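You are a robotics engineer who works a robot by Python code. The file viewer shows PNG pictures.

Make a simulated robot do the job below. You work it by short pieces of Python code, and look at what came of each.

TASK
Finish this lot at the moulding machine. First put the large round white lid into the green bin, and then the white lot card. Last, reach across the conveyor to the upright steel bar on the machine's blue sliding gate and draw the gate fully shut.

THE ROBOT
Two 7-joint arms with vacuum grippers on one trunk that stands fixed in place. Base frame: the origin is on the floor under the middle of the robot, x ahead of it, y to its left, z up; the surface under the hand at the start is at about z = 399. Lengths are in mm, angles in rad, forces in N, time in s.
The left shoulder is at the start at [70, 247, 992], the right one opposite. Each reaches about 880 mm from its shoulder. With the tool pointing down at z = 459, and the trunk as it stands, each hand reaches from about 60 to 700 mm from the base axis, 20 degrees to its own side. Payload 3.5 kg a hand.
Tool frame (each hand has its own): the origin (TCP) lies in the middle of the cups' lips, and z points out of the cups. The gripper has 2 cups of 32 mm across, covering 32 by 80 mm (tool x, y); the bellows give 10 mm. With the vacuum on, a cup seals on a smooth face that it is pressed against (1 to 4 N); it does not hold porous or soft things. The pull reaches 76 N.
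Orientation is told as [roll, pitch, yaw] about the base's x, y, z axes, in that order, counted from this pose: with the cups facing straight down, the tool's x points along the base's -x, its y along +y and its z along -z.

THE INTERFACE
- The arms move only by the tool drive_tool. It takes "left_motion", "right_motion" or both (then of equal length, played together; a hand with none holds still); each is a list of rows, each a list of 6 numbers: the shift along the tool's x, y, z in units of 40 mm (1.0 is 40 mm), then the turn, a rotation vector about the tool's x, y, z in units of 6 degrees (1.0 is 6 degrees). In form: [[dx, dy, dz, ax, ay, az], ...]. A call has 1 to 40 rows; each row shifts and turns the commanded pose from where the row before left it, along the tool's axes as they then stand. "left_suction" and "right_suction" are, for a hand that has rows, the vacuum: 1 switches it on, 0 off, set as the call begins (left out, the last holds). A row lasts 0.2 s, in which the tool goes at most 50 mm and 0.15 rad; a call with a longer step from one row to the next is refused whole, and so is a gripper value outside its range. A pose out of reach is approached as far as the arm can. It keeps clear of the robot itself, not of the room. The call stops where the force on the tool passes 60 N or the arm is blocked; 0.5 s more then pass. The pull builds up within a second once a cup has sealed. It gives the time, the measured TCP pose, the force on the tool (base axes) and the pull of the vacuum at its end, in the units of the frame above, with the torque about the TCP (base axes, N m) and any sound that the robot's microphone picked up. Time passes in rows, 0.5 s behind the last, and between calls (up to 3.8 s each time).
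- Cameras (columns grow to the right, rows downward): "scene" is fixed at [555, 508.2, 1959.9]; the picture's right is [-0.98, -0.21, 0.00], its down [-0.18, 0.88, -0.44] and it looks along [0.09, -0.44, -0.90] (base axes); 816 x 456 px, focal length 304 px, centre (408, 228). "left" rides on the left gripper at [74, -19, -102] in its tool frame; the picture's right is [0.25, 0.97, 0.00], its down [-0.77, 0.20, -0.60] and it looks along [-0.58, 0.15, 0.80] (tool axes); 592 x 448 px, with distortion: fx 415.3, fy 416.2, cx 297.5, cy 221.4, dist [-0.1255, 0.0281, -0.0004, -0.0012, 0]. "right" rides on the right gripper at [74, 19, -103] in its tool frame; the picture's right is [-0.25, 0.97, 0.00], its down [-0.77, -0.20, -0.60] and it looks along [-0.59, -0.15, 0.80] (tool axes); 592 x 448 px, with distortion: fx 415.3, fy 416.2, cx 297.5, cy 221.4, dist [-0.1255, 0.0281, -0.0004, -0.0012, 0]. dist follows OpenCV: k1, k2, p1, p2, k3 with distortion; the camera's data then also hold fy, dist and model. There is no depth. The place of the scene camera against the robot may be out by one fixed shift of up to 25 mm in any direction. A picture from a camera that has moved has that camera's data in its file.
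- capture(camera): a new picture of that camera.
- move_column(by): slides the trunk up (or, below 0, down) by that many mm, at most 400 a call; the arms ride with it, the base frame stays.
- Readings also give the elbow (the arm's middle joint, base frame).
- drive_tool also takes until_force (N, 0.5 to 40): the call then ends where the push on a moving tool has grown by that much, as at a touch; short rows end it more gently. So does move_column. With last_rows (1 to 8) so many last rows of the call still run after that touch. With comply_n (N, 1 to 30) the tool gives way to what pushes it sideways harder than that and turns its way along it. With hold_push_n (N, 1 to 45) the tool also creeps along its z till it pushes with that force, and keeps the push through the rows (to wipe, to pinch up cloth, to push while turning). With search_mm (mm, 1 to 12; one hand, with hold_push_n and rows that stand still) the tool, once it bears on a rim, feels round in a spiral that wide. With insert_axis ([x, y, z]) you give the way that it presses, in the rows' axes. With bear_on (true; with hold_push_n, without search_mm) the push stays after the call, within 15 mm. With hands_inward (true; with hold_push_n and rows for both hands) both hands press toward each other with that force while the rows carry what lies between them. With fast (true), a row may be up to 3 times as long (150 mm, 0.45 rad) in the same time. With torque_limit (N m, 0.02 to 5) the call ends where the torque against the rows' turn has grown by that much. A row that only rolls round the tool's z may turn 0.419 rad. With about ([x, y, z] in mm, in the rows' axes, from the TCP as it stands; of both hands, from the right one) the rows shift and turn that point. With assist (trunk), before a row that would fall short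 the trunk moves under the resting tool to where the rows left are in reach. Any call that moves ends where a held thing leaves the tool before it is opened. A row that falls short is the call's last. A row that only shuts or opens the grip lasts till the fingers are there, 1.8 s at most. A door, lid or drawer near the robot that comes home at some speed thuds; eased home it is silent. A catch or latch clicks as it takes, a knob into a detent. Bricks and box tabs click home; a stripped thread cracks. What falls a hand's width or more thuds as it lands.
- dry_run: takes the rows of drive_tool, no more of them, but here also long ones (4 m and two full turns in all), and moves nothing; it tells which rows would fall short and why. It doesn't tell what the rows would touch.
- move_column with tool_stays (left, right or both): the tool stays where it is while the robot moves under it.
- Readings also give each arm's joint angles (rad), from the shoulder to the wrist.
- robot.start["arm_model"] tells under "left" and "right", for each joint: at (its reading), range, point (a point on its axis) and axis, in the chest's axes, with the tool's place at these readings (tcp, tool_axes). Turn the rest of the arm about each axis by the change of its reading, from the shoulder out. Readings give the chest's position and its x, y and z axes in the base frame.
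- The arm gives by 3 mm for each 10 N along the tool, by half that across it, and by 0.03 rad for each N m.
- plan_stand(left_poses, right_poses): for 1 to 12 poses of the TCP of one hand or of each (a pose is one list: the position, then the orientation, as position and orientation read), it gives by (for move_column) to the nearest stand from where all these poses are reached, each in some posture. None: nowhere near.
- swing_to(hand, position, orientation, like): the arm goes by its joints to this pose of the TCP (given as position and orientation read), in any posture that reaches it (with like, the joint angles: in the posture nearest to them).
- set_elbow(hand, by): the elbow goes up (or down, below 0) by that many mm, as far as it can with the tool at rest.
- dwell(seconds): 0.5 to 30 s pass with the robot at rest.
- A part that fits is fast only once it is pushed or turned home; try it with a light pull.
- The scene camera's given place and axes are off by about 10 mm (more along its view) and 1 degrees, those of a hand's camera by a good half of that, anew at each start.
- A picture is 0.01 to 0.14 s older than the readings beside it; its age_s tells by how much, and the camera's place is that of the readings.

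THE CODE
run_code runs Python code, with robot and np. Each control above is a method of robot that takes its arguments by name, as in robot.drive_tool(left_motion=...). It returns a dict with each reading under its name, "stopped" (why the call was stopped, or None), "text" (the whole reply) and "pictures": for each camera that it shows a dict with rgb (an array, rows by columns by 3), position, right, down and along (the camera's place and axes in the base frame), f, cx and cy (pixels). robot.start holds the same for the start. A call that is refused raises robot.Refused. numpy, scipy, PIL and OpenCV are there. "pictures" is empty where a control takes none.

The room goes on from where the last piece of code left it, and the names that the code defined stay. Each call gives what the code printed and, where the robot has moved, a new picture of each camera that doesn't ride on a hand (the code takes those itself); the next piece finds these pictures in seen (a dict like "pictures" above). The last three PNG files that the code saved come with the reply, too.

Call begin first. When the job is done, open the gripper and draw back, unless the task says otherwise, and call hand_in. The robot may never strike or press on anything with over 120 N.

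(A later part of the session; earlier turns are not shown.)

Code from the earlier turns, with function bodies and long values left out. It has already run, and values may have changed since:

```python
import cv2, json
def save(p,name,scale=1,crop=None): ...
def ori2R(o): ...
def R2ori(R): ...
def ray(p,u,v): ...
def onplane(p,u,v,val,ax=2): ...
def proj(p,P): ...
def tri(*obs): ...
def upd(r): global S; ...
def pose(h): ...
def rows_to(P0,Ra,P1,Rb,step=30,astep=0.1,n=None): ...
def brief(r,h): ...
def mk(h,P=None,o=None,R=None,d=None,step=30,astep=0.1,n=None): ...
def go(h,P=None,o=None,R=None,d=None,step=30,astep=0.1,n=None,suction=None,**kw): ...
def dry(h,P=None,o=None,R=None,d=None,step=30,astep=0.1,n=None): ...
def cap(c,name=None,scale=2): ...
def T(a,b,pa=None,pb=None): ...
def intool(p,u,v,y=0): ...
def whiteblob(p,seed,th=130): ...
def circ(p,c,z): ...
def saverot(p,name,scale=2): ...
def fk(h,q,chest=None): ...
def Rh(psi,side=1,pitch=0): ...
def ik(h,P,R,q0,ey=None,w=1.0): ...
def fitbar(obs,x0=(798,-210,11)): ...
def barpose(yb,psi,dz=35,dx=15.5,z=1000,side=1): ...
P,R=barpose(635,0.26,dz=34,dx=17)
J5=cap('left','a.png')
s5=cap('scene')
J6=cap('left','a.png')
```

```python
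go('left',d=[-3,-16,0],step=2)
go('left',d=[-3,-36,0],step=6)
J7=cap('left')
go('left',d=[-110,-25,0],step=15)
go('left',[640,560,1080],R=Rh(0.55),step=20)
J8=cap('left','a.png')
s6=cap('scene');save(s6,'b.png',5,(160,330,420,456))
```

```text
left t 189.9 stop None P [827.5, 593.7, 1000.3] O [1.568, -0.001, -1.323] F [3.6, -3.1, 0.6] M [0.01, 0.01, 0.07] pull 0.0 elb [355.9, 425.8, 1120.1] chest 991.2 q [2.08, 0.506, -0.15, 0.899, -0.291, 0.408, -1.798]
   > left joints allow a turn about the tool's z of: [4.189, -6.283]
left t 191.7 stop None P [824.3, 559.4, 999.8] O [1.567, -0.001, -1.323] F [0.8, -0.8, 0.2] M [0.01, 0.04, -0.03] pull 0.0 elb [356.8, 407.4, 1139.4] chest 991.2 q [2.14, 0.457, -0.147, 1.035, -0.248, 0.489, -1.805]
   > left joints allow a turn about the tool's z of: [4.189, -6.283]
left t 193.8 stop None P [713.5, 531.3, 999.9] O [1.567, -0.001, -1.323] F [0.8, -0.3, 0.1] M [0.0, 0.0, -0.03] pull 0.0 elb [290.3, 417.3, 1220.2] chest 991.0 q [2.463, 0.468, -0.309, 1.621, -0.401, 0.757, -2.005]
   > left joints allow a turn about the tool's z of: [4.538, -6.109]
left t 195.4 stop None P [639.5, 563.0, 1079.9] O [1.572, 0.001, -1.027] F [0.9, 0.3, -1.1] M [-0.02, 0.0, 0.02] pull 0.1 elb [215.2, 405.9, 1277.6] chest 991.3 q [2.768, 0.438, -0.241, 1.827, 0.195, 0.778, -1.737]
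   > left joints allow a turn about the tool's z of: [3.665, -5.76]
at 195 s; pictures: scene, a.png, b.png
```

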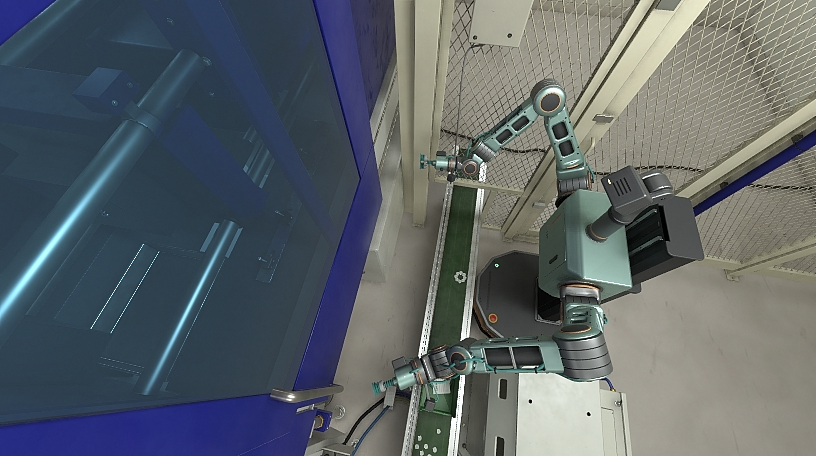

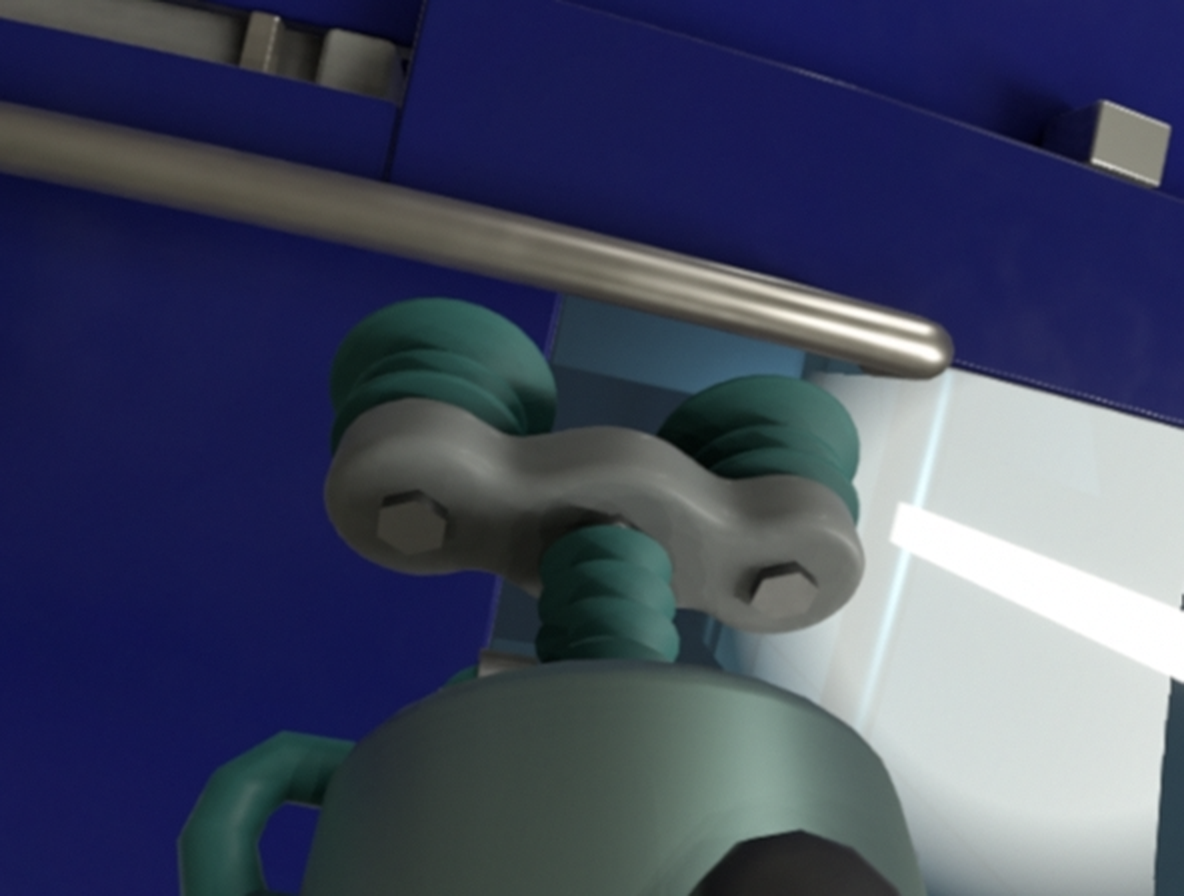

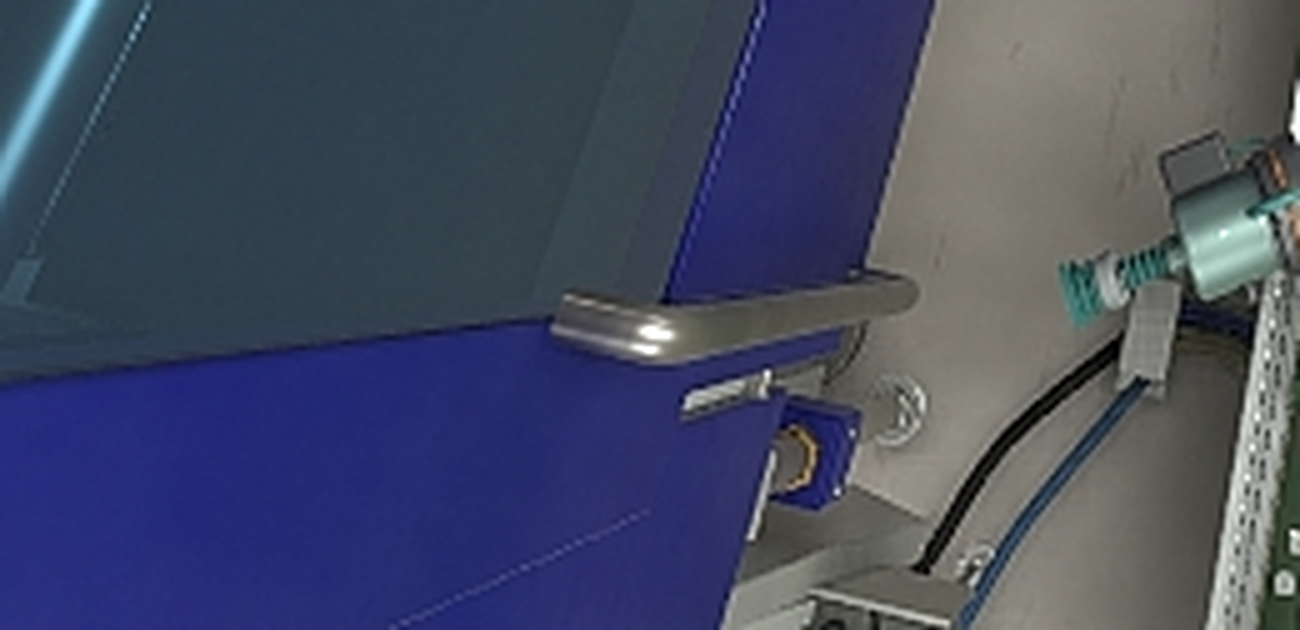

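```python
save(J8,'c.png',6,(490,20,592,130))
print(onplane(J6,690/2,363/2,843,0),onplane(J5,688/2,355/2,843,0))
go('left',[560,440,1050],R=Rh(0.2),step=20)
r=upd(robot.dwell(seconds=3));brief(r,'left');brief(r,'right')
s7=cap('scene');save(s7,'b.png',4,(240,250,520,456))
a=np.asarray(s5['rgb']).astype(float)[385:415,262:300].mean(2);b=np.asarray(s7['rgb']).astype(float)[385:415,262:300].mean(2)
print(cv2.phaseCorrelate(a,b),np.abs(a-b).mean())
```

```text
[ 843.   611.  1013.9] [ 843.   610.1 1014.5]
left t 197.4 stop None P [562.6, 438.3, 1051.1] O [1.574, 0.001, -1.362] F [0.7, -0.1, -0.3] M [0.02, 0.02, 0.01] pull 0.1 elb [187.9, 361.1, 1309.1] chest 990.6 q [2.868, 0.281, -0.531, 2.265, -0.665, 0.929, -2.231]
   > left joints allow a turn about the tool's z of: [0.873, -5.236]
left t 200.4 stop None P [563.0, 438.6, 1050.8] O [1.572, -0.003, -1.364] F [-1.1, -0.5, 0.2] M [-0.04, -0.03, 0.01] pull 0.1 elb [188.8, 362.5, 1309.0] chest 990.6 q [2.868, 0.284, -0.531, 2.264, -0.667, 0.927, -2.234]
right t 200.4 stop None P [659.5, -221.9, 1019.1] O [1.568, 0.001, -1.474] F [0.1, 0.2, 0.2] M [-0.01, 0.0, -0.03] pull 0.2 elb [277.0, -351.5, 1262.5] chest 990.6 q [2.59, 0.333, 0.222, 2.086, -0.126, 0.988, 1.068]
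((-0.05080326934745827, -0.006835839710831237), 1.0049584760645558) 1.0327485380116959
at 200 s; pictures: scene, c.png, b.png
```

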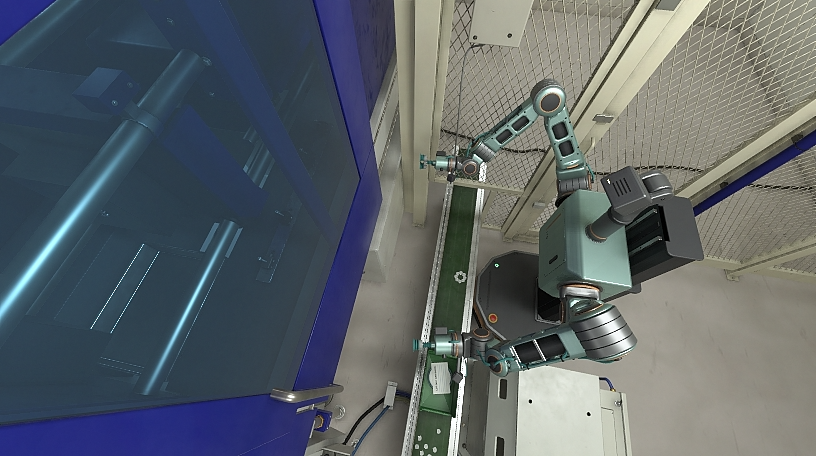

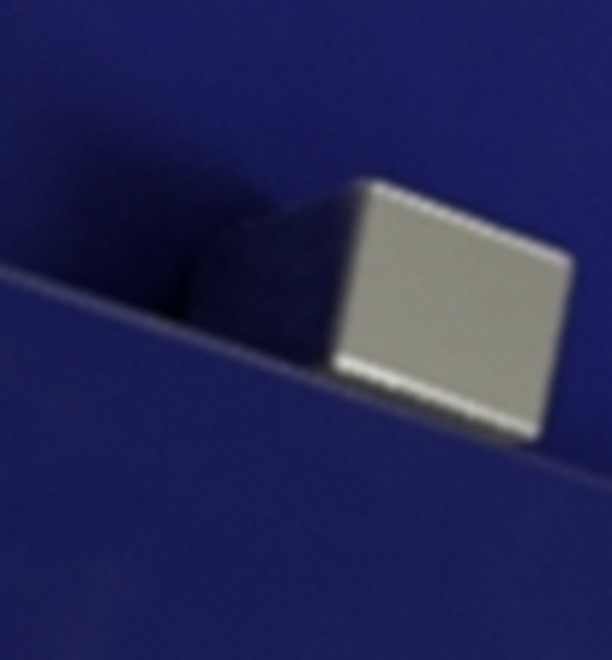

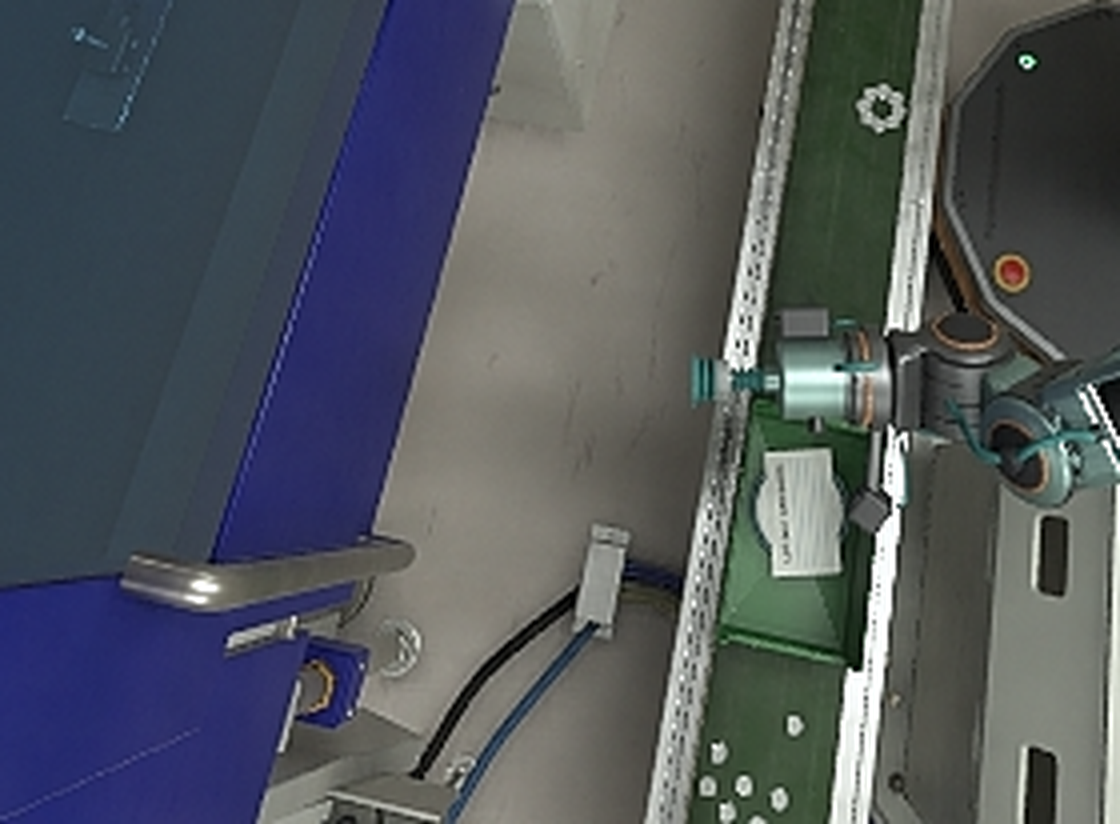

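Request:
hand_in()

```text
Handed in.
```

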